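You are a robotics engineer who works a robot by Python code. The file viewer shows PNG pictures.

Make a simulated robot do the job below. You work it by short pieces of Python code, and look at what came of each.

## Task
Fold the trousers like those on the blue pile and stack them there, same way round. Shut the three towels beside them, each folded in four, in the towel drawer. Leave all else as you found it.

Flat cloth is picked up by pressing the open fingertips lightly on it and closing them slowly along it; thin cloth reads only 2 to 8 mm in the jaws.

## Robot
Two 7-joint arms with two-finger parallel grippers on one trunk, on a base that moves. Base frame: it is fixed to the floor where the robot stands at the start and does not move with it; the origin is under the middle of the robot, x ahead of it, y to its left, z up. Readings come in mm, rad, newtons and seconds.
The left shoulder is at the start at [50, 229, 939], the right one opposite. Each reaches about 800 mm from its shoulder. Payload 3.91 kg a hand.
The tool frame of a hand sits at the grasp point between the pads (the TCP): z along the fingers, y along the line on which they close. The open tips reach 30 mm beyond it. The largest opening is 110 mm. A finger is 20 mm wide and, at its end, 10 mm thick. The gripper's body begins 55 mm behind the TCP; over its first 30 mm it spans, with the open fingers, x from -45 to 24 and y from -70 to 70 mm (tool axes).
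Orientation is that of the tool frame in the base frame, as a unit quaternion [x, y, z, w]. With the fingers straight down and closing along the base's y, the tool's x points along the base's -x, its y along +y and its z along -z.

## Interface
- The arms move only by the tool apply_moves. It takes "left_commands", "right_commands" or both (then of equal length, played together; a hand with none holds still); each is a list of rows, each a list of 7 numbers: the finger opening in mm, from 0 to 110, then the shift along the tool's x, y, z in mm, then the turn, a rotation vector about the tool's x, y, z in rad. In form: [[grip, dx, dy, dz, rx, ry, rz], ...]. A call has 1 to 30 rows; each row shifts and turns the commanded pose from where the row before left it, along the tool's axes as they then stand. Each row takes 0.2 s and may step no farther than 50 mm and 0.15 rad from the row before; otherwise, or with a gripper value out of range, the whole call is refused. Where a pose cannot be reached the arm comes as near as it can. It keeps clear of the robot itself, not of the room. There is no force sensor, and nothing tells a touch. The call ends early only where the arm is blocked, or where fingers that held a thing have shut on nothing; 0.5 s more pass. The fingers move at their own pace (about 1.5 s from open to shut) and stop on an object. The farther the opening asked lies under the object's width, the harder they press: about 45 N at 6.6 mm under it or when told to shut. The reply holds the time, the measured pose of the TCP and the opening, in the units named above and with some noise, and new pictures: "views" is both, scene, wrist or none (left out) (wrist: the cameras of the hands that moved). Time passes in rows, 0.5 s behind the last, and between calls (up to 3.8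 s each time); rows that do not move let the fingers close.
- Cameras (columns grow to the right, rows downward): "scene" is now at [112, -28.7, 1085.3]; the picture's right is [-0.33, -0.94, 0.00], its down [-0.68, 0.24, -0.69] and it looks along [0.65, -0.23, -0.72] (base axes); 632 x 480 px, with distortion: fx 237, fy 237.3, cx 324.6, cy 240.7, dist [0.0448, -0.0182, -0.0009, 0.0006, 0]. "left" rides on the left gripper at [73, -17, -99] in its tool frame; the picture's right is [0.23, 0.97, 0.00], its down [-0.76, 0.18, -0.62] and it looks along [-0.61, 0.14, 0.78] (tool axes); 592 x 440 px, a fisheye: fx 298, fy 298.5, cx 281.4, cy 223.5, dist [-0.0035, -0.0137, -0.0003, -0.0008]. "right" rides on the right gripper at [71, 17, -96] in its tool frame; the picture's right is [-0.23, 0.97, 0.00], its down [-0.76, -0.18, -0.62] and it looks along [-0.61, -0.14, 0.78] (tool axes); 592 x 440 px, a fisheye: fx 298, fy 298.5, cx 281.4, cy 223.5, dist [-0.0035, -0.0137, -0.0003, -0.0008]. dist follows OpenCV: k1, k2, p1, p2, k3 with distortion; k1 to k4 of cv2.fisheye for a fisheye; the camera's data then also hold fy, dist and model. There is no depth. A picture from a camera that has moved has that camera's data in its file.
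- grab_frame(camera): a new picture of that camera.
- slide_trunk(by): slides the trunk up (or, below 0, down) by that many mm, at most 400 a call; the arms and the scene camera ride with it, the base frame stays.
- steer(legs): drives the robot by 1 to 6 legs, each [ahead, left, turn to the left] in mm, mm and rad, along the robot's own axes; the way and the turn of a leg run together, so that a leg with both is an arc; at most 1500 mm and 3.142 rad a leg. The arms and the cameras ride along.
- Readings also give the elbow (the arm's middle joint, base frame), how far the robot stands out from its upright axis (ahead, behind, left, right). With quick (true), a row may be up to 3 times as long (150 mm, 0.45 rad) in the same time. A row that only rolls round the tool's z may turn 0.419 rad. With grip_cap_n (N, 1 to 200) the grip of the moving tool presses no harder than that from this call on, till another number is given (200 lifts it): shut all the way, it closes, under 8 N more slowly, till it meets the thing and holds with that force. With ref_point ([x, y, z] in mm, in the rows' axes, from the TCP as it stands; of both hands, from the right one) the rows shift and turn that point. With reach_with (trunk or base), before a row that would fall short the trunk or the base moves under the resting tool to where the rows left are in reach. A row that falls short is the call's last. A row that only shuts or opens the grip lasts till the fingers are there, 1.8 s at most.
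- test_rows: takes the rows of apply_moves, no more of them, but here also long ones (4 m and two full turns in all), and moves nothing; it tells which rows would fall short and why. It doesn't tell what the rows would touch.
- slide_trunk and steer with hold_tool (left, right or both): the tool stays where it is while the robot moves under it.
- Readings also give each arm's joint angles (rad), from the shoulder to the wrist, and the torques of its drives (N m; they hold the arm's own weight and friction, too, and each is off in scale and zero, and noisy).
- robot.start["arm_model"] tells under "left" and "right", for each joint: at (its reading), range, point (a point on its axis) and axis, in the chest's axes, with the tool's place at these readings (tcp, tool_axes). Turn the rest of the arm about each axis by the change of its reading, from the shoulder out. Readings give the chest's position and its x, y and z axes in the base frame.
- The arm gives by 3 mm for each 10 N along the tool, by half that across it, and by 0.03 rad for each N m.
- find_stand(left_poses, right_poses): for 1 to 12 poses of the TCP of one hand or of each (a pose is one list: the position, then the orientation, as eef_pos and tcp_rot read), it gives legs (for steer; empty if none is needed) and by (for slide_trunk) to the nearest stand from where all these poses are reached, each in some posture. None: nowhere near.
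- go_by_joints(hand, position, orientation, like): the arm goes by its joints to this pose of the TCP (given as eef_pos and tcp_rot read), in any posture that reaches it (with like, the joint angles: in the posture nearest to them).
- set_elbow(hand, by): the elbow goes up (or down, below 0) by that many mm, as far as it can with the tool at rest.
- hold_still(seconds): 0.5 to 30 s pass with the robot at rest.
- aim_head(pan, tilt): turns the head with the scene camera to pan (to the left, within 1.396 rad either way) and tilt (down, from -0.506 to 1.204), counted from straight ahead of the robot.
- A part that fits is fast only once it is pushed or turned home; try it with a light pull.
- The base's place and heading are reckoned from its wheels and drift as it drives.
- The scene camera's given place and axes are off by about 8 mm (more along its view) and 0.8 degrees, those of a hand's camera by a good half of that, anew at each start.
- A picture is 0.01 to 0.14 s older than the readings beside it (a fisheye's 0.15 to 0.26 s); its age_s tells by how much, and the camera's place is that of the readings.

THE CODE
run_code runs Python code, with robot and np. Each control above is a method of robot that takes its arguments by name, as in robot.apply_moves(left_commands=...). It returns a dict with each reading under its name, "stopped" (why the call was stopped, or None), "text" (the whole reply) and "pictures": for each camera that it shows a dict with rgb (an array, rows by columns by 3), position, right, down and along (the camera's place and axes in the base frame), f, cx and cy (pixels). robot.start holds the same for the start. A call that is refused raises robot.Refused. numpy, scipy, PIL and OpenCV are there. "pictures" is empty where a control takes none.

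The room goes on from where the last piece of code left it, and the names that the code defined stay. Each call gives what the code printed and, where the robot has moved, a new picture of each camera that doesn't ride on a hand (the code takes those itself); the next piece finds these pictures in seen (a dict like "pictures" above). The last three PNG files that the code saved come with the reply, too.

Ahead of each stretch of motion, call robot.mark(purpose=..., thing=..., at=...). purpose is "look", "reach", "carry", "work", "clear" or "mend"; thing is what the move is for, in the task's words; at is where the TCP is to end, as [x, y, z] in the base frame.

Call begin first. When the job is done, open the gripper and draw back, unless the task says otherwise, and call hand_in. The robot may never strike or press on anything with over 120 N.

Request:
begin()

```text
The code runs in /workdir/runs/start0.
time: 0.0
left_eef_pos: [461.6, 59.6, 894.5]
left_tcp_rot: [0.003, 1.0, -0.001, 0.003]
left_finger_gap: 110.0
left_joint angles: [1.901, 0.382, -1.559, 1.532, -1.271, 1.712, -1.972]
left_joint torques: [14.71, 1.16, 7.1, -1.91, 0.05, -0.05, -0.04]
left_elbow: [328.9, 326.3, 1035.1]
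right_eef_pos: [452.3, -298.1, 816.3]
right_tcp_rot: [-0.004, 1.0, 0.002, 0.001]
right_finger_gap: 110.0
right_joint angles: [1.199, 0.93, -0.853, 1.787, -1.71, 2.011, -2.405]
right_joint torques: [11.81, 2.36, 5.25, 0.68, 0.08, -0.09, 0.06]
right_elbow: [238.0, -468.9, 880.0]
trunk travel left (down, up): [-159.0, 344.0]
robot x, y, heading: [2.9, 3.0, 0.002]
stands out: [510.0, 300.0, 380.0, 540.0]
chest position: [0.1, -0.0, 939.4]
chest axes: [[1.0, 0.0, 0.0], [0.0, 1.0, 0.0], [0.0, 0.0, 1.0]]
head pan, tilt: [-0.333, 0.808]
at 0 s; pictures: scene
```

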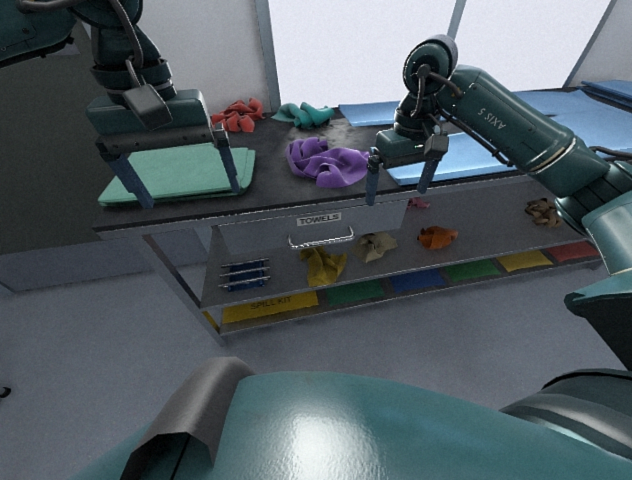

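```python
import json
def show(d,ind=0):
    for k,v in d.items():
        if isinstance(v,dict):
            print(' '*ind+k+':'); show(v,ind+2)
        elif isinstance(v,np.ndarray) and v.size>50: print(' '*ind+k,v.shape)
        else: print(' '*ind+k,v)
show(robot.start)
from PIL import Image
for c in ['scene','left','right']:
    r=robot.grab_frame(camera=c)
    p=r['pictures'][c]
    im=Image.fromarray(p['rgb']); im=im.resize((im.width*2,im.height*2),Image.LANCZOS); im.save(f'{c}0.png')
show(r)
```

```text
stopped None
text time: 0.0
left_eef_pos: [461.6, 59.6, 894.5]
left_tcp_rot: [0.003, 1.0, -0.001, 0.003]
left_finger_gap: 110.0
left_joint angles: [1.901, 0.382, -1.559, 1.532, -1.271, 1.712, -1.972]
left_joint torques: [14.71, 1.16, 7.1, -1.91, 0.05, -0.05, -0.04]
left_elbow: [328.9, 326.3, 1035.1]
right_eef_pos: [452.3, -298.1, 816.3]
right_tcp_rot: [-0.004, 1.0, 0.002, 0.001]
right_finger_gap: 110.0
right_joint angles: [1.199, 0.93, -0.853, 1.787, -1.71, 2.011, -2.405]
right_joint torques: [11.81, 2.36, 5.25, 0.68, 0.08, -0.09, 0.06]
right_elbow: [238.0, -468.9, 880.0]
trunk travel left (down, up): [-159.0, 344.0]
robot x, y, heading: [2.9, 3.0, 0.002]
stands out: [510.0, 300.0, 380.0, 540.0]
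chest position: [0.1, -0.0, 939.4]
chest axes: [[1.0, 0.0, 0.0], [0.0, 1.0, 0.0], [0.0, 0.0, 1.0]]
head pan, tilt: [-0.333, 0.808]
time 0.0
left_eef_pos [461.6, 59.6, 894.5]
left_tcp_rot [0.003, 1.0, -0.001, 0.003]
left_finger_gap 110.0
left_joint angles [1.901, 0.382, -1.559, 1.532, -1.271, 1.712, -1.972]
left_joint torques [14.71, 1.16, 7.1, -1.91, 0.05, -0.05, -0.04]
left_elbow [328.9, 326.3, 1035.1]
right_eef_pos [452.3, -298.1, 816.3]
right_tcp_rot [-0.004, 1.0, 0.002, 0.001]
right_finger_gap 110.0
right_joint angles [1.199, 0.93, -0.853, 1.787, -1.71, 2.011, -2.405]
right_joint torques [11.81, 2.36, 5.25, 0.68, 0.08, -0.09, 0.06]
right_elbow [238.0, -468.9, 880.0]
trunk travel left (down, up) [-159.0, 344.0]
robot x, y, heading [2.9, 3.0, 0.002]
stands out [510.0, 300.0, 380.0, 540.0]
chest position [0.1, -0.0, 939.4]
chest axes [[1.0, 0.0, 0.0], [0.0, 1.0, 0.0], [0.0, 0.0, 1.0]]
head pan, tilt [-0.333, 0.808]
pictures:
  scene:
    position [ 112.   -28.7 1085.3]
    right [-0.3276 -0.9448  0.    ]
    down [-0.683   0.2368 -0.691 ]
    along [ 0.6528 -0.2263 -0.7229]
    f 237.0
    cx 324.6
    cy 240.7
    fy 237.3
    dist [ 0.0448 -0.0182 -0.0009  0.0006  0.    ]
    model radial
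    age_s 0.052
    rgb (480, 632, 3)
  right:
    position [ 380.  -283.2  912. ]
    right [0.2177 0.976  0.0037]
    down [ 0.7615 -0.1722  0.6249]
    along [ 0.6105 -0.1333 -0.7807]
    f 298.0
    cx 281.4
    cy 223.5
    fy 298.5
    dist [-0.0035 -0.0137 -0.0003 -0.0008]
    model fisheye
    age_s 0.173
    rgb (440, 592, 3)
  left:
    position [388.4  43.2 993.2]
    right [-0.2235  0.9747 -0.0041]
    down [0.7587 0.1766 0.627 ]
    along [ 0.6119  0.137  -0.779 ]
    f 298.0
    cx 281.4
    cy 223.5
    fy 298.5
    dist [-0.0035 -0.0137 -0.0003 -0.0008]
    model fisheye
    age_s 0.157
    rgb (440, 592, 3)
arm_model:
  left:
    at [1.90136, 0.38153, -1.55823, 1.5324, -1.2706, 1.71164, -1.97205]
    range [[-1.15192, 2.96706], [-0.40143, 2.56563], [-2.56563, 2.56563], [0.03491, 2.51327], [-2.86234, 2.86234], [-2.00713, 2.00713], [-3.00197, 3.00197]]
    point [[50.0, 164.6, 0.0], [50.0, 229.0, 0.0], [131.6, 263.6, 28.0], [329.1, 325.9, 96.0], [383.0, 246.4, 115.8], [460.8, 60.1, 145.2], [461.1, 60.0, 90.2]]
    axis [[0.0, -1.0, 0.0], [-0.3245, 0.0, 0.9459], [-0.8778, -0.3724, -0.3012], [0.329, -0.0117, -0.9443], [-0.3816, 0.913, -0.1442], [0.9225, 0.3861, 0.0035], [-0.0047, 0.0022, 1.0]]
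    slides [False, False, False, False, False, False, False]
    tcp [461.7, 59.7, -44.8]
    tool_axes [[-1.0, 0.0048, -0.0047], [0.0049, 1.0, -0.0022], [0.0047, -0.0022, -1.0]]
  right:
    at [1.19852, 0.93096, -0.85347, 1.78809, -1.7106, 2.01132, -2.40437]
    range [[-1.15192, 2.96706], [-0.40143, 2.56563], [-2.56563, 2.56563], [0.03491, 2.51327], [-2.86234, 2.86234], [-2.00713, 2.00713], [-3.00197, 3.00197]]
    point [[50.0, -164.6, 0.0], [50.0, -229.0, 0.0], [101.7, -303.6, -20.2], [238.5, -468.7, -59.5], [316.5, -423.6, -20.7], [451.8, -298.7, 67.0], [451.9, -298.5, 12.0]]
    axis [[0.0, -1.0, 0.0], [-0.3637, 0.0, -0.9315], [0.5562, -0.8022, -0.2172], [-0.2171, -0.3925, 0.8938], [0.6634, 0.6123, 0.43], [-0.6788, 0.7343, 0.0016], [0.0018, 0.0039, -1.0]]
    slides [False, False, False, False, False, False, False]
    tcp [452.2, -298.0, -123.0]
    tool_axes [[-1.0, -0.0088, -0.0018], [-0.0088, 1.0, 0.0039], [0.0018, 0.0039, -1.0]]
stopped None
text taken
taken 
pictures:
  right:
    position [ 380.  -283.2  912. ]
    right [0.2177 0.976  0.0037]
    down [ 0.7615 -0.1722  0.6249]
    along [ 0.6105 -0.1333 -0.7807]
    f 298.0
    cx 281.4
    cy 223.5
    fy 298.5
    dist [-0.0035 -0.0137 -0.0003 -0.0008]
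    model fisheye
    age_s 0.173
    rgb (440, 592, 3)
at 0 s; pictures: scene0.png, left0.png, right0.png
```

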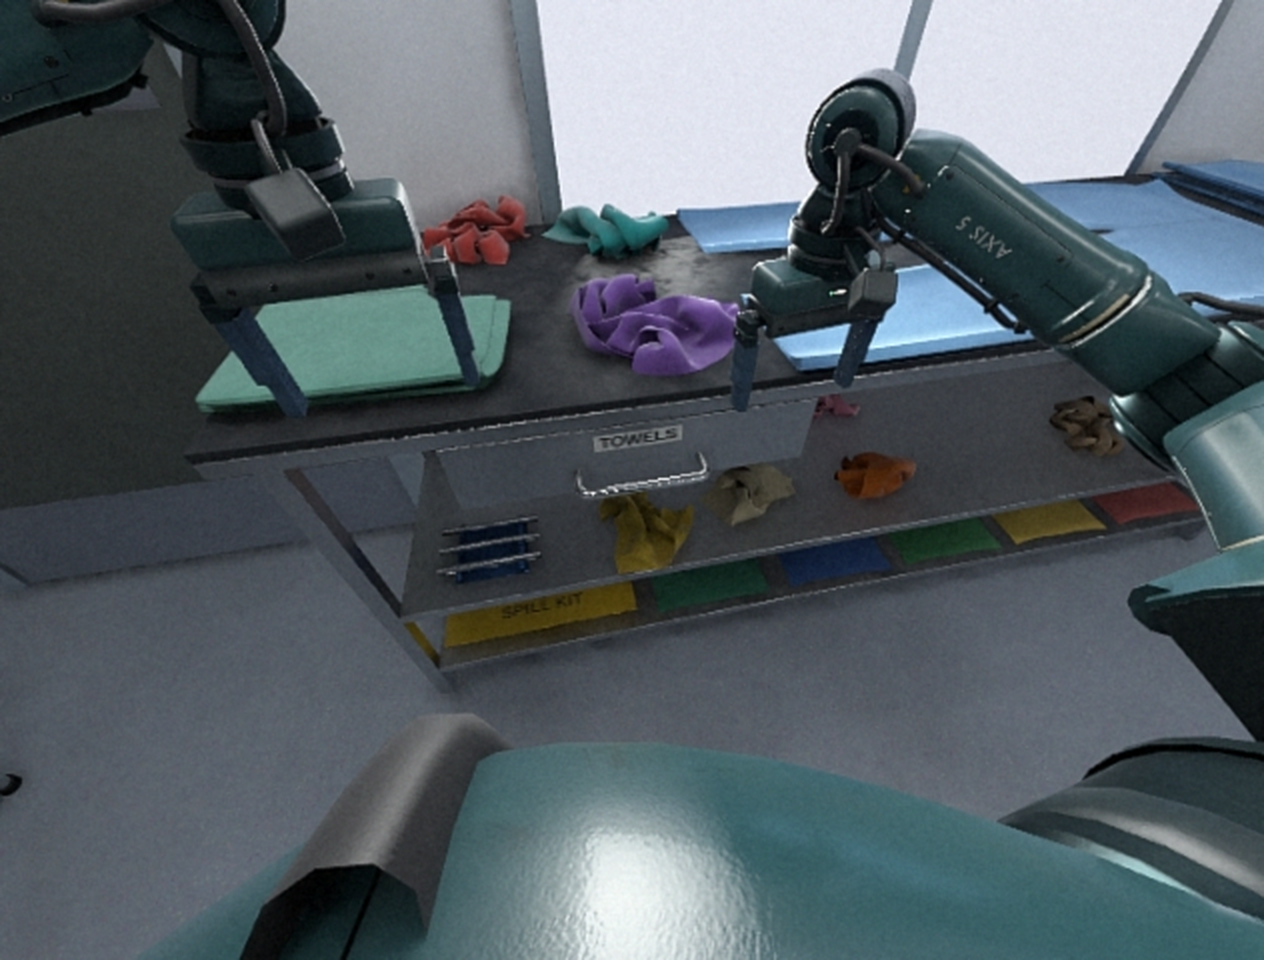

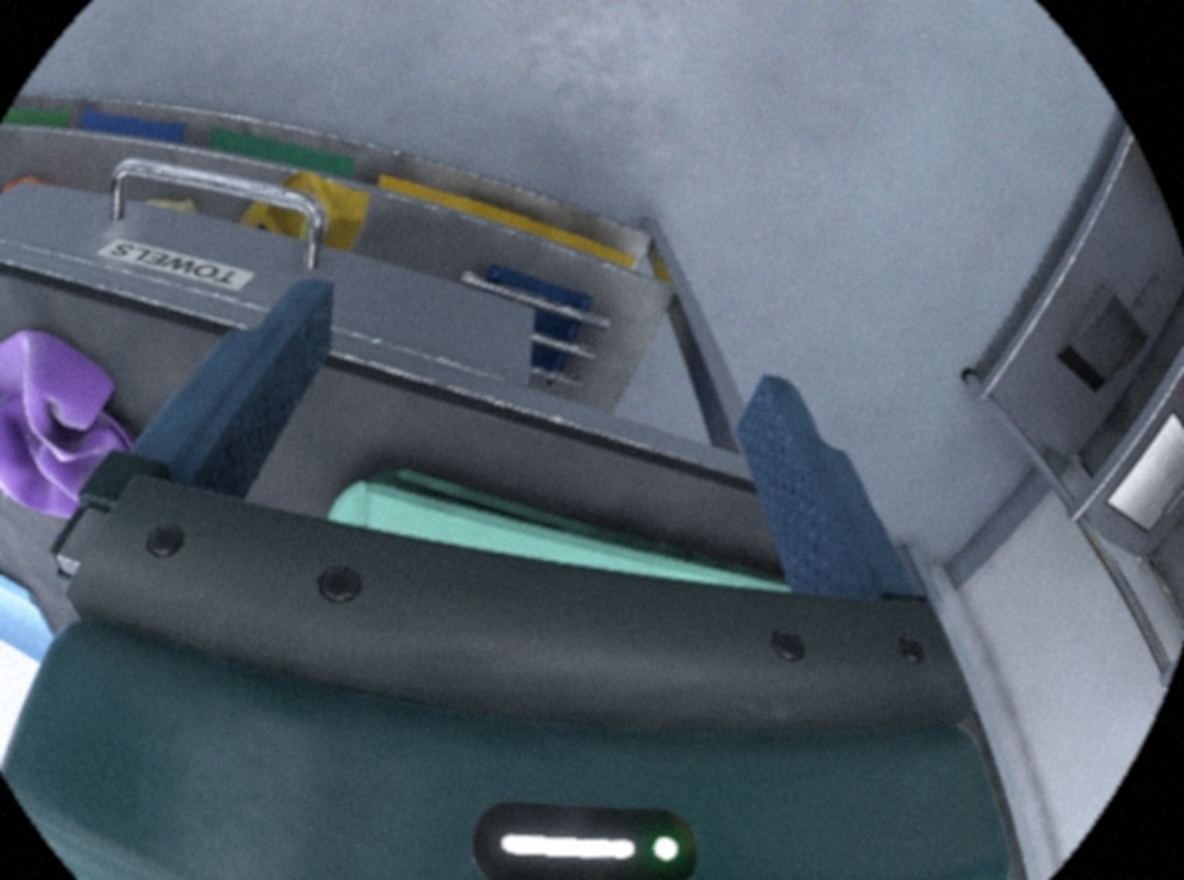

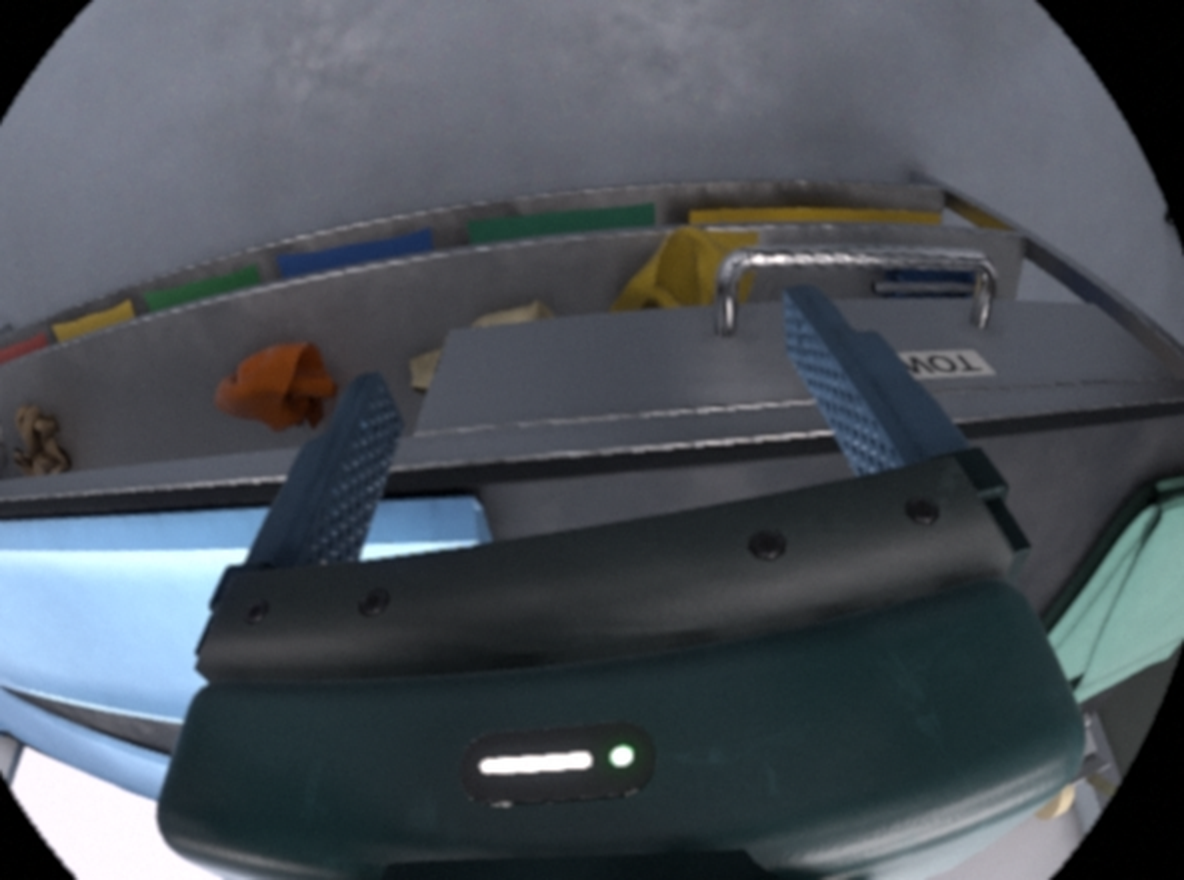

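```python
import cv2, numpy as np
from scipy.spatial.transform import Rotation as Rot, Slerp
from PIL import Image, ImageDraw
S={'r':robot.start}
def upd(r):
    if 'left_eef_pos' in r: S['r']=r
    return r
def ray(p,uv):
    uv=np.atleast_2d(np.array(uv,float))
    K=np.array([[p['f'],0,p['cx']],[0,p['fy'],p['cy']],[0,0,1]])
    if p['model']=='fisheye':
        x=(uv[:,0]-p['cx'])/p['f']; y=(uv[:,1]-p['cy'])/p['fy']
        td=np.hypot(x,y); k=p['dist']; t=td.copy()
        for _ in range(20):
            t=td/(1+k[0]*t**2+k[1]*t**4+k[2]*t**6+k[3]*t**8)
        s=np.sin(t)/np.maximum(td,1e-9)
        d=np.c_[x*s,y*s,np.cos(t)]
    else:
        n=cv2.undistortPointsIter(uv.reshape(-1,1,2),K,np.array(p['dist']),None,None,(3,100,1e-9)).reshape(-1,2)
        d=np.c_[n,np.ones(len(n))]
    Rm=np.array([p['right'],p['down'],p['along']])
    d=d@Rm
    return d/np.linalg.norm(d,axis=1,keepdims=True)
def onz(p,uv,z):
    d=ray(p,uv); o=np.array(p['position'])
    return o+d*((z-o[2])/d[:,2:3])
def proj(p,P):
    P=np.atleast_2d(np.array(P,float))
    Rm=np.array([p['right'],p['down'],p['along']])
    c=(P-np.array(p['position']))@Rm.T
    k=p['dist']
    if p['model']=='fisheye':
        r=np.hypot(c[:,0],c[:,1]); t=np.arctan2(r,c[:,2])
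        td=t*(1+k[0]*t**2+k[1]*t**4+k[2]*t**6+k[3]*t**8)
        x=c[:,0]/np.maximum(r,1e-9)*td; y=c[:,1]/np.maximum(r,1e-9)*td
        bad=t>1.5
    else:
        z=np.maximum(c[:,2],1e-6)
        a=c[:,0]/z;b=c[:,1]/z;r2=a*a+b*b
        bad=(c[:,2]<=0)|(r2>3.6)
        r2=np.minimum(r2,10)
        g=1+k[0]*r2+k[1]*r2**2+k[4]*r2**3
        x=a*g+2*k[2]*a*b+k[3]*(r2+2*a*a); y=b*g+k[2]*(r2+2*b*b)+2*k[3]*a*b
    uv=np.c_[x*p['f']+p['cx'],y*p['fy']+p['cy']]
    uv[bad]=-1000
    return uv
def tri(obs):
    A=np.zeros((3,3));b=np.zeros(3)
    for p,uv in obs:
        d=ray(p,uv)[0];M=np.eye(3)-np.outer(d,d);A+=M;b+=M@np.array(p['position'])
    X=np.linalg.solve(A,b)
    return X,[np.round(proj(p,X)[0]-uv,1) for p,uv in obs]
def grab(c,n=1):
    ps=[robot.grab_frame(camera=c)['pictures'][c] for _ in range(n)]
    p=dict(ps[-1])
    if n>1: p['rgb']=np.clip(np.mean([q['rgb'].astype(float) for q in ps],0)+.5,0,255).astype(np.uint8)
    return p
def save(p,name,s=2,box=None,gamma=1.0):
    a=p['rgb'] if isinstance(p,dict) else p
    if gamma!=1: a=(255*(a/255.)**gamma).astype(np.uint8)
    im=Image.fromarray(a)
    if box: im=im.crop(box)
    im=im.resize((int(im.width*s),int(im.height*s)),Image.BICUBIC); im.save(name)
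def ortho(p,z,xr,yr,name=None,s=1.5,grid=50,marks=None,gamma=1.0):
    # top view: up = +x, left = +y
    xs=np.arange(xr[1],xr[0],-1/s); ys=np.arange(yr[1],yr[0],-1/s)
    X,Y=np.meshgrid(xs,ys,indexing='ij')
    uv=proj(p,np.c_[X.ravel(),Y.ravel(),np.full(X.size,z)]).astype(np.float32)
    a=cv2.remap(p['rgb'],uv[:,0].reshape(X.shape),uv[:,1].reshape(X.shape),cv2.INTER_CUBIC)
    if gamma!=1: a=(255*(a/255.)**gamma).astype(np.uint8)
    im=Image.fromarray(a); d=ImageDraw.Draw(im,'RGBA')
    if grid:
        for x in range(int(np.ceil(xr[0]/grid))*grid,int(xr[1])+1,grid):
            v=(xr[1]-x)*s; d.line([(0,v),(im.width,v)],fill=(255,255,0,50)); d.text((2,v),str(x),fill=(255,255,0,255))
        for y in range(int(np.ceil(yr[0]/grid))*grid,int(yr[1])+1,grid):
            u=(yr[1]-y)*s; d.line([(u,0),(u,im.height)],fill=(255,255,0,50)); d.text((u+2,2),str(y),fill=(255,255,0,255))
    for m in marks or []:
        u=(yr[1]-m[1])*s;v=(xr[1]-m[0])*s; d.ellipse([u-3,v-3,u+3,v+3],outline=(255,0,0,255))
    if name: im.save(name)
    return im
P0={c:grab(c,4) for c in ['scene','left','right']}
# handle feet, table corner
print(tri([(P0['scene'],(578/2,470/2)),(P0['left'],(311/2,265/2)),(P0['right'],(982/2,326/2))]))
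print(tri([(P0['scene'],(700/2,454/2)),(P0['left'],(118/2,218/2)),(P0['right'],(727/2,333/2))]))
print(tri([(P0['scene'],(800/2,371/2)),(P0['right'],(476/2,496/2))]))
robot.mark(purpose='look',thing='table with trousers, pile and towels',at=[462,60,1194])
r=upd(robot.slide_trunk(by=300))
r=upd(robot.aim_head(pan=-0.75,tilt=0.75))
print(r['text'])
P1=grab('scene',4); save(P1,'a.png')
```

```text
(array([541.18743367, -82.22344937, 664.31842695]), [array([-0.2, -0.2]), array([ 0.1, -0.4]), array([-0.3, -0.2])])
(array([ 519.70421178, -236.32144973,  665.67082101]), [array([-1.3, -0.8]), array([-0.4, -0.7]), array([-2.6, -1.9])])
(array([ 485.00943867, -332.3276159 ,  790.08685339]), [array([-0.6, -0.6]), array([-2. , -2.7])])
time: 5.7
left_eef_pos: [461.8, 60.1, 1194.2]
left_tcp_rot: [0.003, 1.0, -0.001, 0.003]
left_finger_gap: 110.0
left_joint angles: [1.904, 0.382, -1.562, 1.532, -1.269, 1.709, -1.974]
left_joint torques: [15.08, 0.78, 7.0, -1.76, 0.06, -0.05, -0.07]
left_elbow: [329.0, 326.0, 1336.1]
right_eef_pos: [451.9, -298.1, 1116.0]
right_tcp_rot: [-0.004, 1.0, 0.002, 0.001]
right_finger_gap: 110.0
right_joint angles: [1.196, 0.932, -0.852, 1.789, -1.712, 2.011, -2.405]
right_joint torques: [11.66, 2.63, 5.5, 0.82, 0.13, -0.02, 0.07]
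right_elbow: [238.0, -468.9, 1180.1]
trunk travel left (down, up): [-459.0, 44.0]
robot x, y, heading: [2.9, 3.0, 0.002]
stands out: [510.0, 300.0, 380.0, 540.0]
chest position: [-0.1, -0.0, 1239.5]
chest axes: [[1.0, 0.0, 0.0], [0.0, 1.0, 0.0], [0.0, 0.0, 1.0]]
head pan, tilt: [-0.749, 0.75]
at 6 s; pictures: scene, a.png
```

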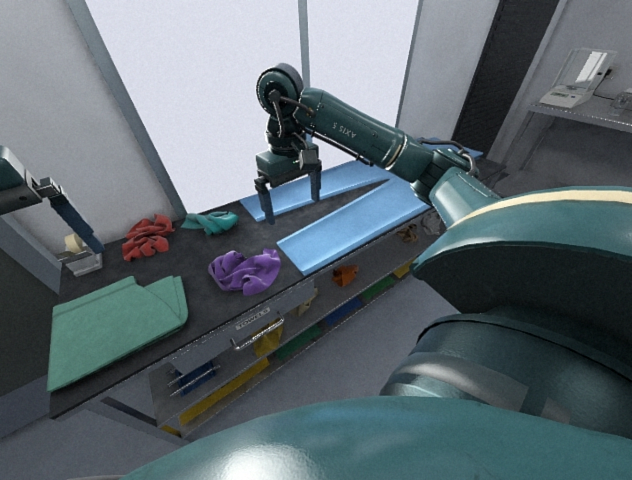

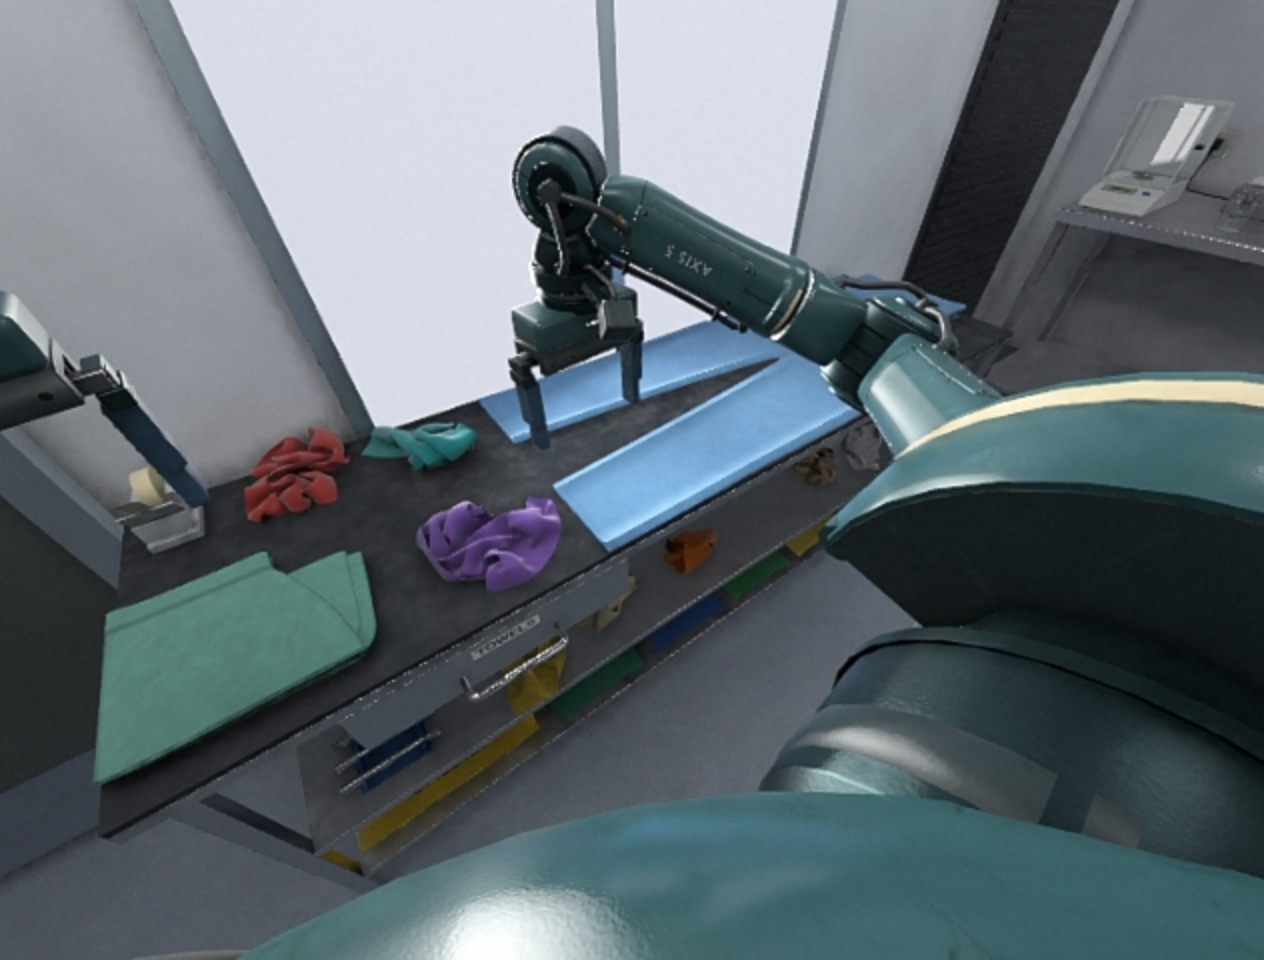

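```python
PL1=grab('left',4);PR1=grab('right',4)
s0=P0['scene']
for a,b in [((189,457),(101,834)),((800,371),(610,551)),((773,339),(553,485)),((678,211),(479,401)),((702,252),(514,443)),((197,403),(95,780)),((510,299),(360,551))]:
    print(tri([(s0,np.array(a)/2),(P1,np.array(b)/2)]))
ortho(P1,780,(150,1200),(-1700,500),'o.png',s=0.7,grid=100)
save(PL1,'l.png');save(PR1,'r.png')
```

```text
(array([590.33504947, 289.18388202, 754.3563132 ]), [array([-1.2,  0.5]), array([ 0.9, -1. ])])
(array([ 501.62808426, -349.37044288,  774.08604411]), [array([0.5, 0.2]), array([-0.3, -0. ])])
(array([ 739.94021727, -429.81439713,  692.38259397]), [array([-9.2, -5.7]), array([8.2, 2.4])])
(array([1034.10398047, -404.80776767,  782.07990793]), [array([-0.2, -0. ]), array([ 0.2, -0. ])])
(array([ 859.38270048, -383.24330504,  773.38948003]), [array([0.8, 0.1]), array([-0.7,  0.1])])
(array([632.43780176, 272.34759032, 786.78911271]), [array([-0.4,  0.1]), array([ 0.3, -0.3])])
(array([762.38886607, -54.50750494, 788.63176335]), [array([-0.4,  0. ]), array([ 0.3, -0.1])])
at 6 s; pictures: o.png, l.png, r.png
```

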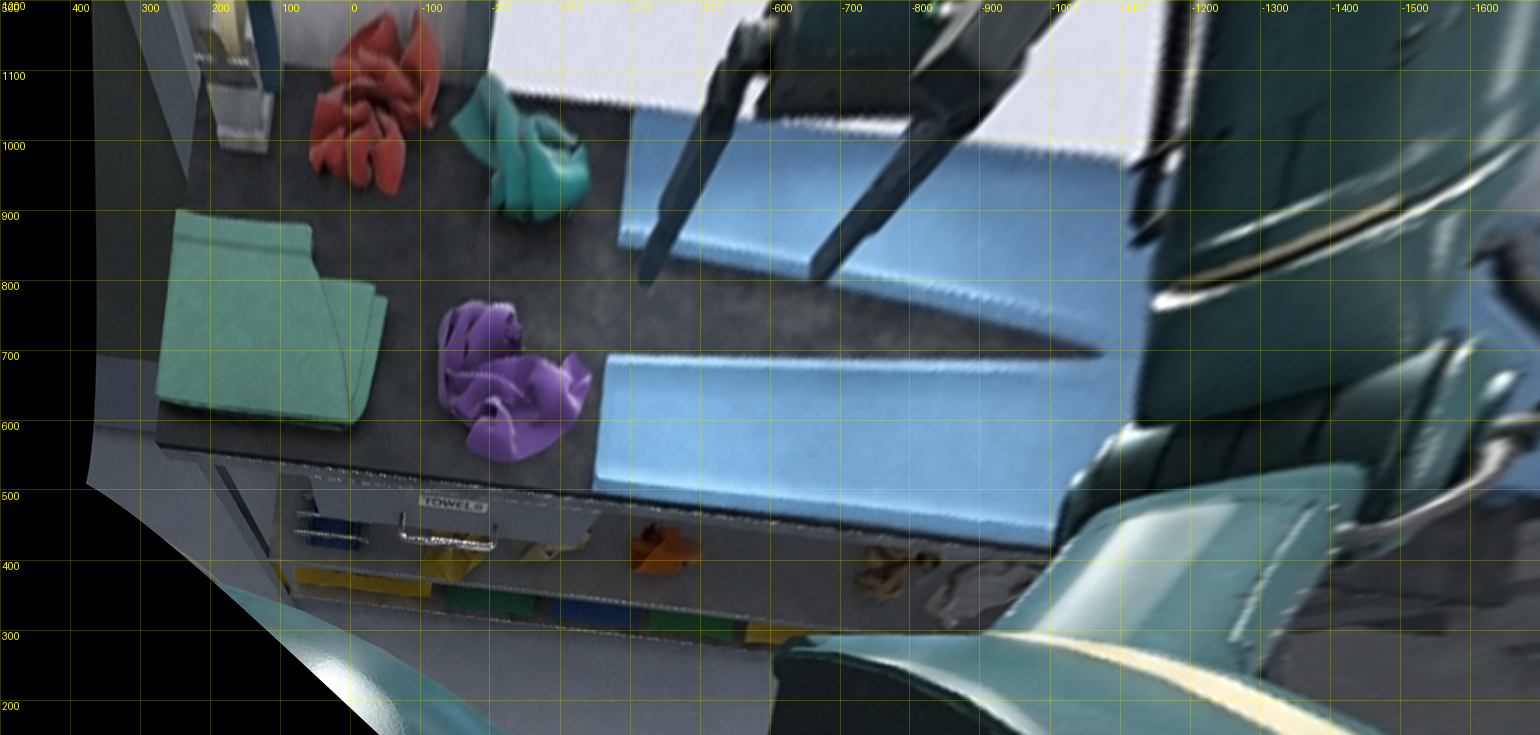

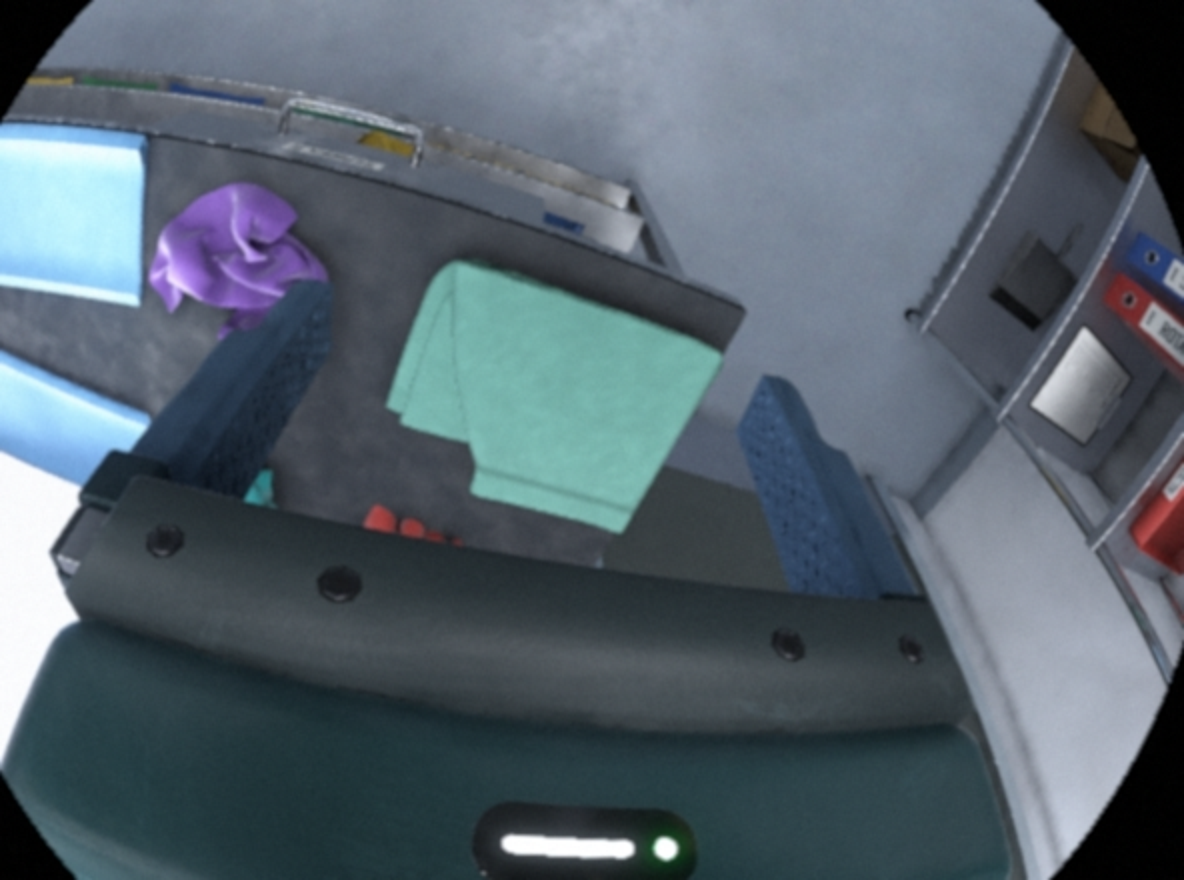

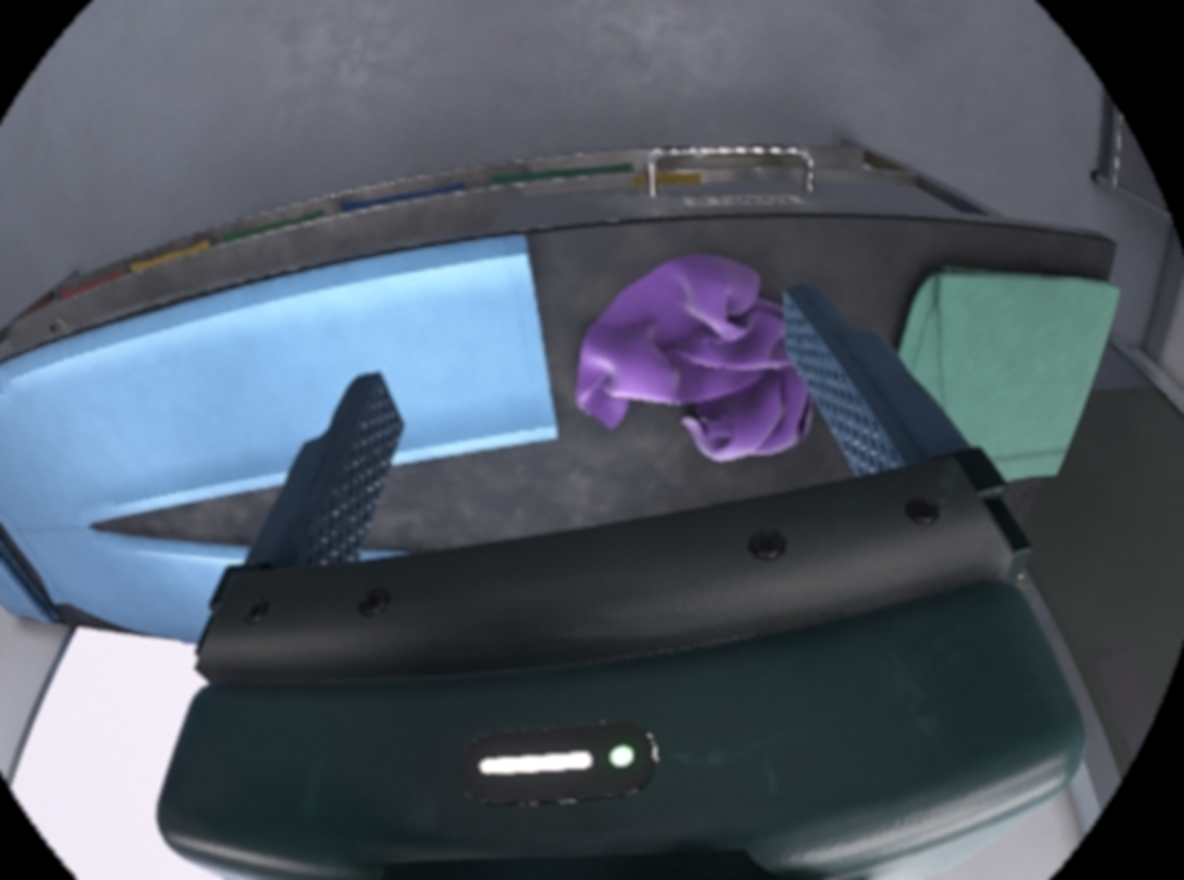

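```python
def pose(h,r=None):
    r=r or S['r']
    return np.array(r[h+'_eef_pos'],float),Rot.from_quat(r[h+'_tcp_rot'])
RD=Rot.from_quat([0,1,0,0])
def Rz(a): return Rot.from_rotvec([0,0,a])
AM=robot.start['arm_model']
def fk(h,q):
    m=AM[h]; R=np.eye(3); t=np.zeros(3); pts=[]
    for i in range(7):
        a=np.array(m['axis'][i]);a=a/np.linalg.norm(a); p=np.array(m['point'][i])
        pts.append(R@p+t)
        Ri=Rot.from_rotvec(a*(q[i]-m['at'][i])).as_matrix()
        t=R@(p-Ri@p)+t; R=R@Ri
    return R@np.array(m['tcp'])+t, R@np.array(m['tool_axes']).T, pts
for h in ['left','right']:
    p,R,pts=fk(h,S['r'][h+'_joint angles']); print(p,np.round(pts,0), np.linalg.norm(pts[3]-pts[1]),np.linalg.norm(pts[5]-pts[3]),np.linalg.norm(p-pts[5]))
ortho(P1,770,(400,1200),(-700,400),'o1.png',s=1.3,grid=100,gamma=.7)
ortho(PR1,770,(400,1200),(-700,400),'o2.png',s=1.3,grid=100,gamma=.7)
ortho(PL1,770,(400,1200),(-700,400),'o3.png',s=1.3,grid=100,gamma=.7)
```

```text
[462.03967238  59.94641583 -44.78942496] [[ 50. 165.   0.]
 [ 50. 229.   0.]
 [132. 264.  28.]
 [329. 326.  97.]
 [383. 247. 116.]
 [461.  60. 145.]
 [461.  60.  90.]] 310.64838635554537 300.6911537397738 190.0025526206047
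[ 452.0374757  -298.4383645  -123.52651654] [[  50. -165.    0.]
 [  50. -229.    0.]
 [ 102. -304.  -20.]
 [ 238. -469.  -60.]
 [ 316. -424.  -21.]
 [ 452. -299.   66.]
 [ 452. -299.   11.]] 310.6905055073724 300.664498050797 190.00171051596317
at 6 s; pictures: o1.png, o2.png, o3.png
```

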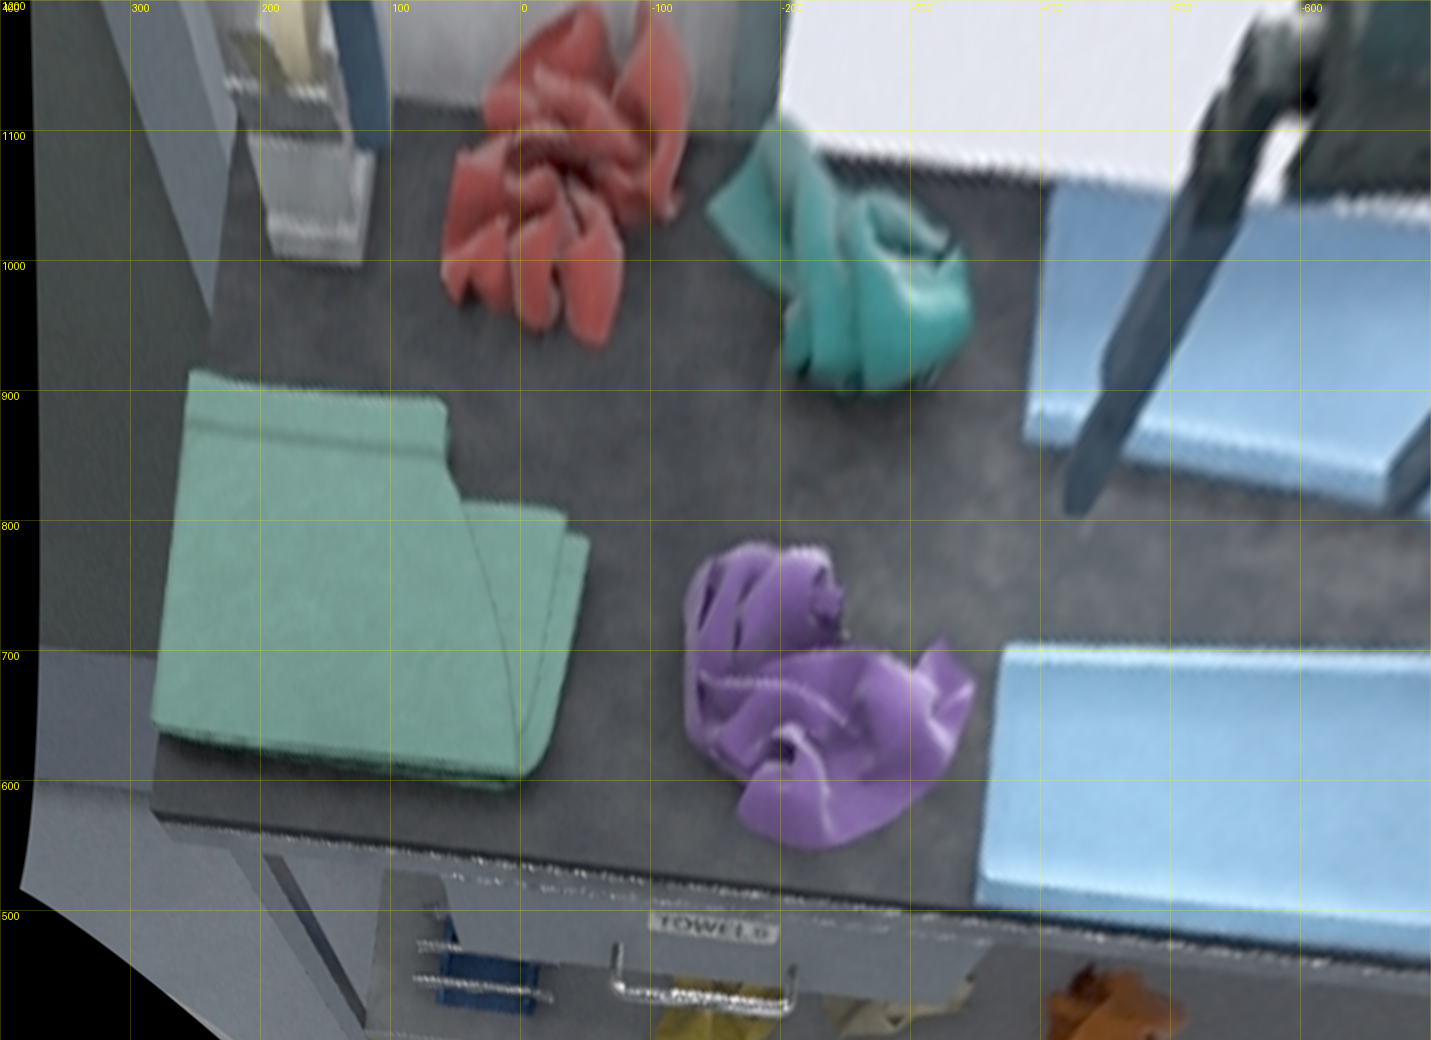

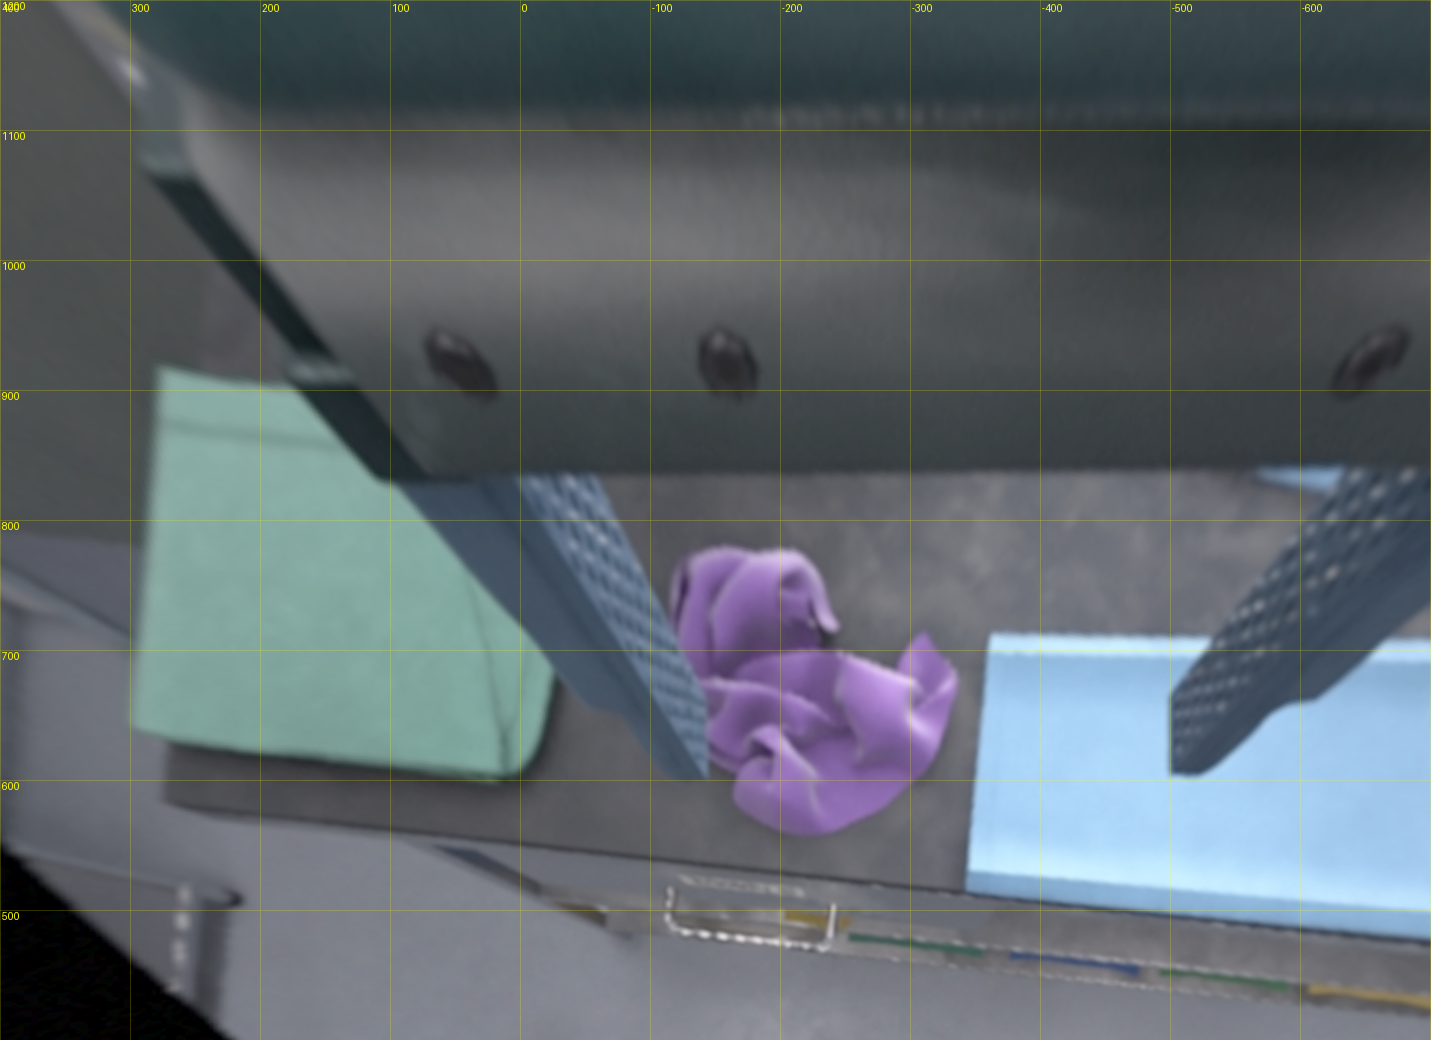

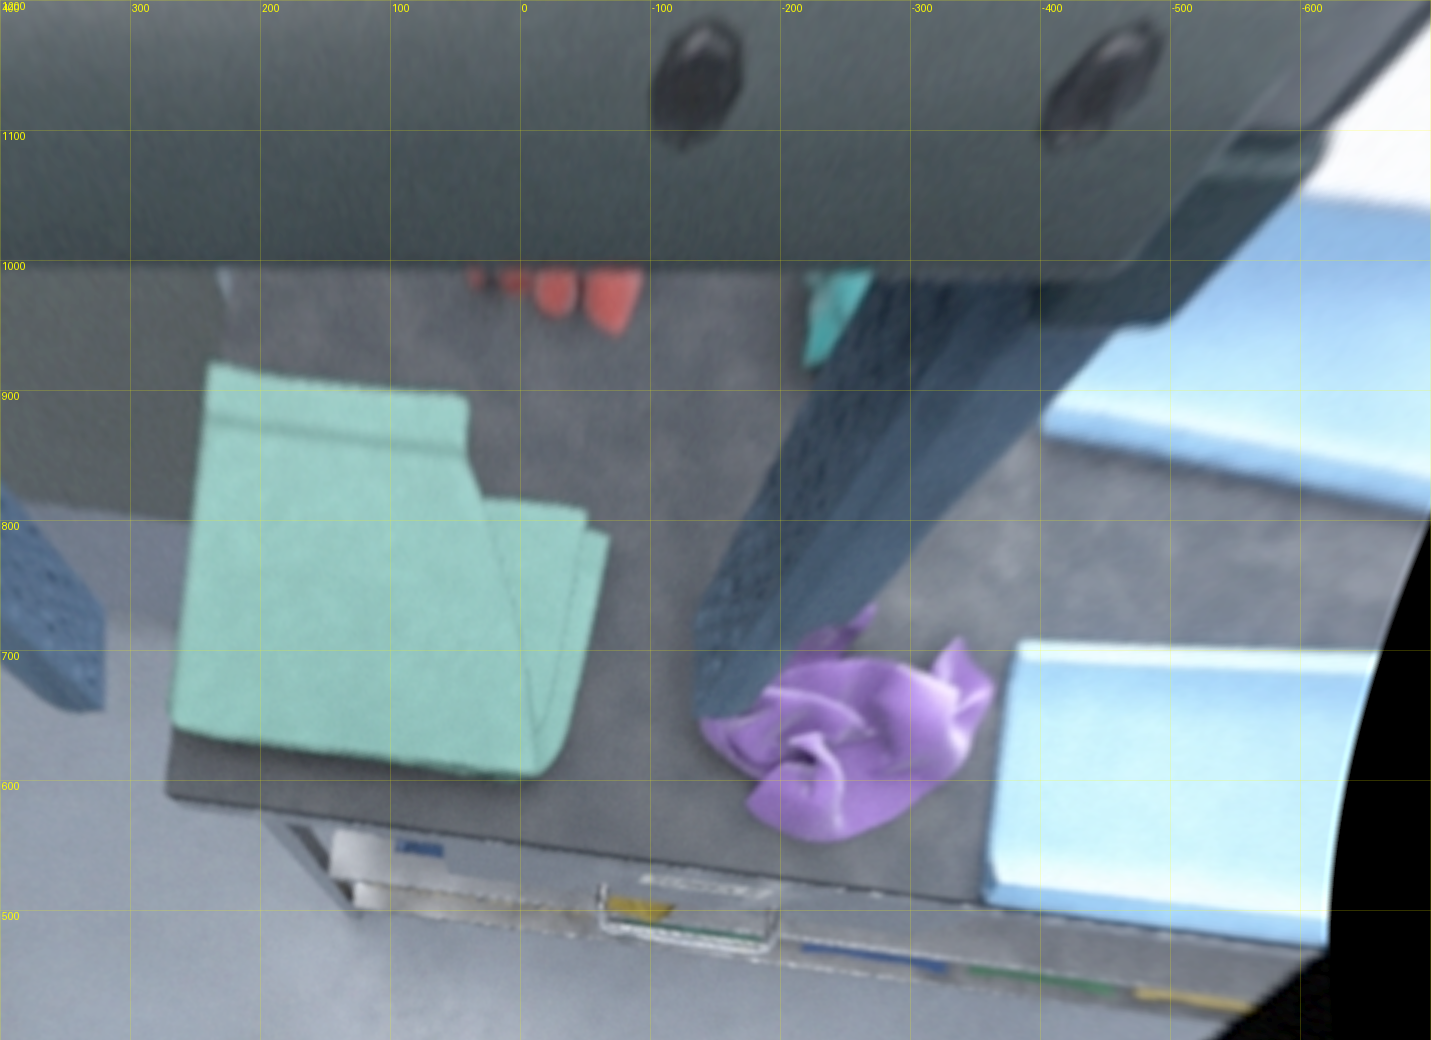

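```python
CMD={}
GR={'left':110.,'right':110.}
def cur(h):
    return pose(h)
def to_rows(h,seq,start=None):
    p,R=start or cur(h); rows=[]
    for (p2,R2,g) in seq:
        d=R.inv().apply(np.array(p2)-p); w=(R.inv()*R2).as_rotvec()
        rows.append([float(np.clip(g,0,110))]+[float(x) for x in d]+[float(x) for x in w]); p,R=np.array(p2,float),R2
    return rows
def dense(wps,blend=0.3,N=400):
    # wps: list of (p,R,g); returns dense samples with rounded corners
    P=np.array([w[0] for w in wps],float); Rs=Rot.concatenate([w[1] for w in wps]); G=np.array([w[2] for w in wps],float)
    n=len(wps); t=np.linspace(0,n-1,N*(n-1)+1)
    Pd=np.c_[[np.interp(t,np.arange(n),P[:,k]) for k in range(3)]].T
    for i in range(1,n-1):
        if blend>0:
            m=(t>=i-blend)&(t<=i+blend); s=((t[m]-(i-blend))/(2*blend))[:,None]
            A=P[i]+(P[i-1]-P[i])*blend; B=P[i]+(P[i+1]-P[i])*blend
            Pd[m]=(1-s)**2*A+2*s*(1-s)*P[i]+s*s*B
    return t,Pd,Slerp(np.arange(n),Rs)(t),np.interp(t,np.arange(n),G)
def plan(W,step=35,rstep=0.12,blend=0.3,nmin=2,ease=True):
    # W: dict hand-> list of (p,R,g) (same count); start added
    D={h:dense([(*cur(h),GR[h])]+list(w),blend) for h,w in W.items()}
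    c=None
    for h,(t,P,R,G) in D.items():
        ch=np.maximum(np.linalg.norm(np.diff(P,axis=0),axis=1)/step,(R[:-1].inv()*R[1:]).magnitude()/rstep)+1e-7
        c=ch if c is None else np.maximum(c,ch)
    s=np.r_[0,np.cumsum(c)]; L=s[-1]
    n=max(nmin,int(np.ceil(L+(1 if ease else 0))))
    w=np.ones(n)
    if ease and n>=3: w[0]=w[-1]=0.5
    ss=np.cumsum(w)/w.sum()*L
    idx=np.minimum(np.searchsorted(s,ss-1e-9),len(s)-1); idx[-1]=len(s)-1
    return {h:[(D[h][1][i],D[h][2][int(i)],D[h][3][i]) for i in idx] for h in W}
def test(W,**k):
    Q=plan(W,**k); n=len(next(iter(Q.values())))
    if n>30:
        ii=np.unique(np.round(np.linspace(0,n-1,30)).astype(int)); Q={h:[q[i] for i in ii] for h,q in Q.items()}
    r=robot.test_rows(**{h+'_commands':to_rows(h,q) for h,q in Q.items()})
    print(n,'rows:',r['text']); return r
def run(Q,verbose=True,**kw):
    n=len(next(iter(Q.values()))); i=0
    nch=int(np.ceil(n/30)); sz=int(np.ceil(n/nch))
    while i<n:
        cmds={h+'_commands':to_rows(h,q[i:i+sz]) for h,q in Q.items()}
        r=upd(robot.apply_moves(views='none',**cmds,**kw))
        for h,q in Q.items(): GR[h]=q[i:i+sz][-1][2]; CMD[h]=q[i:i+sz][-1][:2]
        if r['stopped']: print('STOPPED',r['stopped']); print(r['text']); break
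        i+=sz
    if verbose:
        for h,q in Q.items():
            p,R=pose(h); print(h,'pos',p,'err',np.round(p-q[-1][0],1),'rot err %.3f'%(R.inv()*q[-1][1]).magnitude(),'gap',r[h+'_finger_gap'],'q',r[h+'_joint angles'])
    return r
def go(W,step=35,rstep=0.12,blend=0.3,nmin=2,ease=True,**kw):
    return run(plan(W,step,rstep,blend,nmin,ease),**kw)
W={'left':[([230,430,1020],RD,110)],'right':[([230,-430,1020],RD,110)]}
test(W)
```

```text
15 rows: every row is in reach
at 6 s; pictures: scene
```

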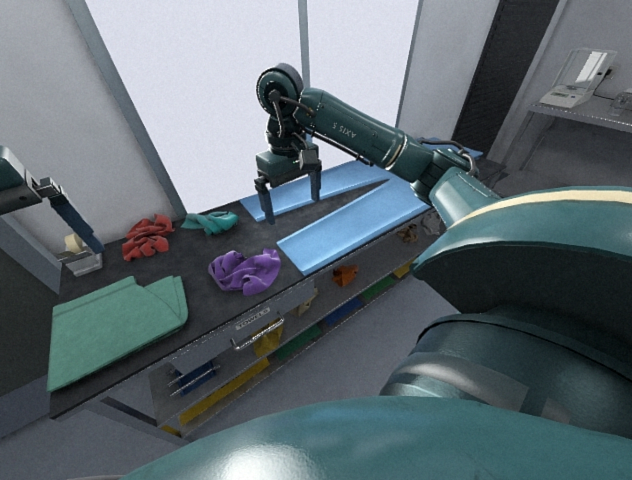

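```python
robot.mark(purpose='look',thing='trousers and blue pile',at=[230,-400,960])
W={'left':[([230,400,960],RD,110)],'right':[([230,-400,960],RD,110)]}
r=go(W,step=40); print(r['text'])
P2=grab('scene',4); save(P2,'a.png')
ortho(P2,770,(100,1200),(-2200,-200),'o.png',s=0.75,grid=100)
```

```text
left pos [228.7 399.8 960.1] err [-1.3 -0.2  0.1] rot err 0.005 gap 110.0 q [1.525, 1.888, -1.915, 2.386, -1.85, 1.295, -2.606]
right pos [ 230.  -400.3  961. ] err [ 0.  -0.3  1. ] rot err 0.004 gap 110.0 q [0.745, 1.878, -1.267, 2.381, -1.782, 1.068, -2.55]
time: 8.8
left_eef_pos: [228.7, 399.8, 960.1]
left_tcp_rot: [-0.002, 1.0, -0.001, 0.001]
left_finger_gap: 110.0
left_joint angles: [1.525, 1.888, -1.915, 2.386, -1.85, 1.295, -2.606]
left_joint torques: [2.04, 0.95, 5.52, 1.53, 0.0, 0.04, 0.0]
left_elbow: [-28.9, 528.8, 1236.1]
right_eef_pos: [230.0, -400.3, 961.0]
right_tcp_rot: [-0.002, 1.0, 0.0, -0.001]
right_finger_gap: 110.0
right_joint angles: [0.745, 1.878, -1.267, 2.381, -1.782, 1.068, -2.55]
right_joint torques: [2.69, 7.28, 3.64, 0.52, 0.17, -0.12, 0.0]
right_elbow: [3.1, -530.1, 1299.1]
left joints allow a turn about the tool's z of: [0.349, -5.585]
right joints allow a turn about the tool's z of: [5.585, -0.349]
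trunk travel left (down, up): [-459.0, 44.0]
robot x, y, heading: [2.9, 3.0, 0.002]
stands out: [300.0, 300.0, 590.0, 590.0]
chest position: [0.0, -0.0, 1239.5]
chest axes: [[1.0, 0.0, -0.0001], [0.0, 1.0, -0.0001], [0.0001, 0.0001, 1.0]]
head pan, tilt: [-0.749, 0.75]
at 9 s; pictures: scene, a.png, o.png
```

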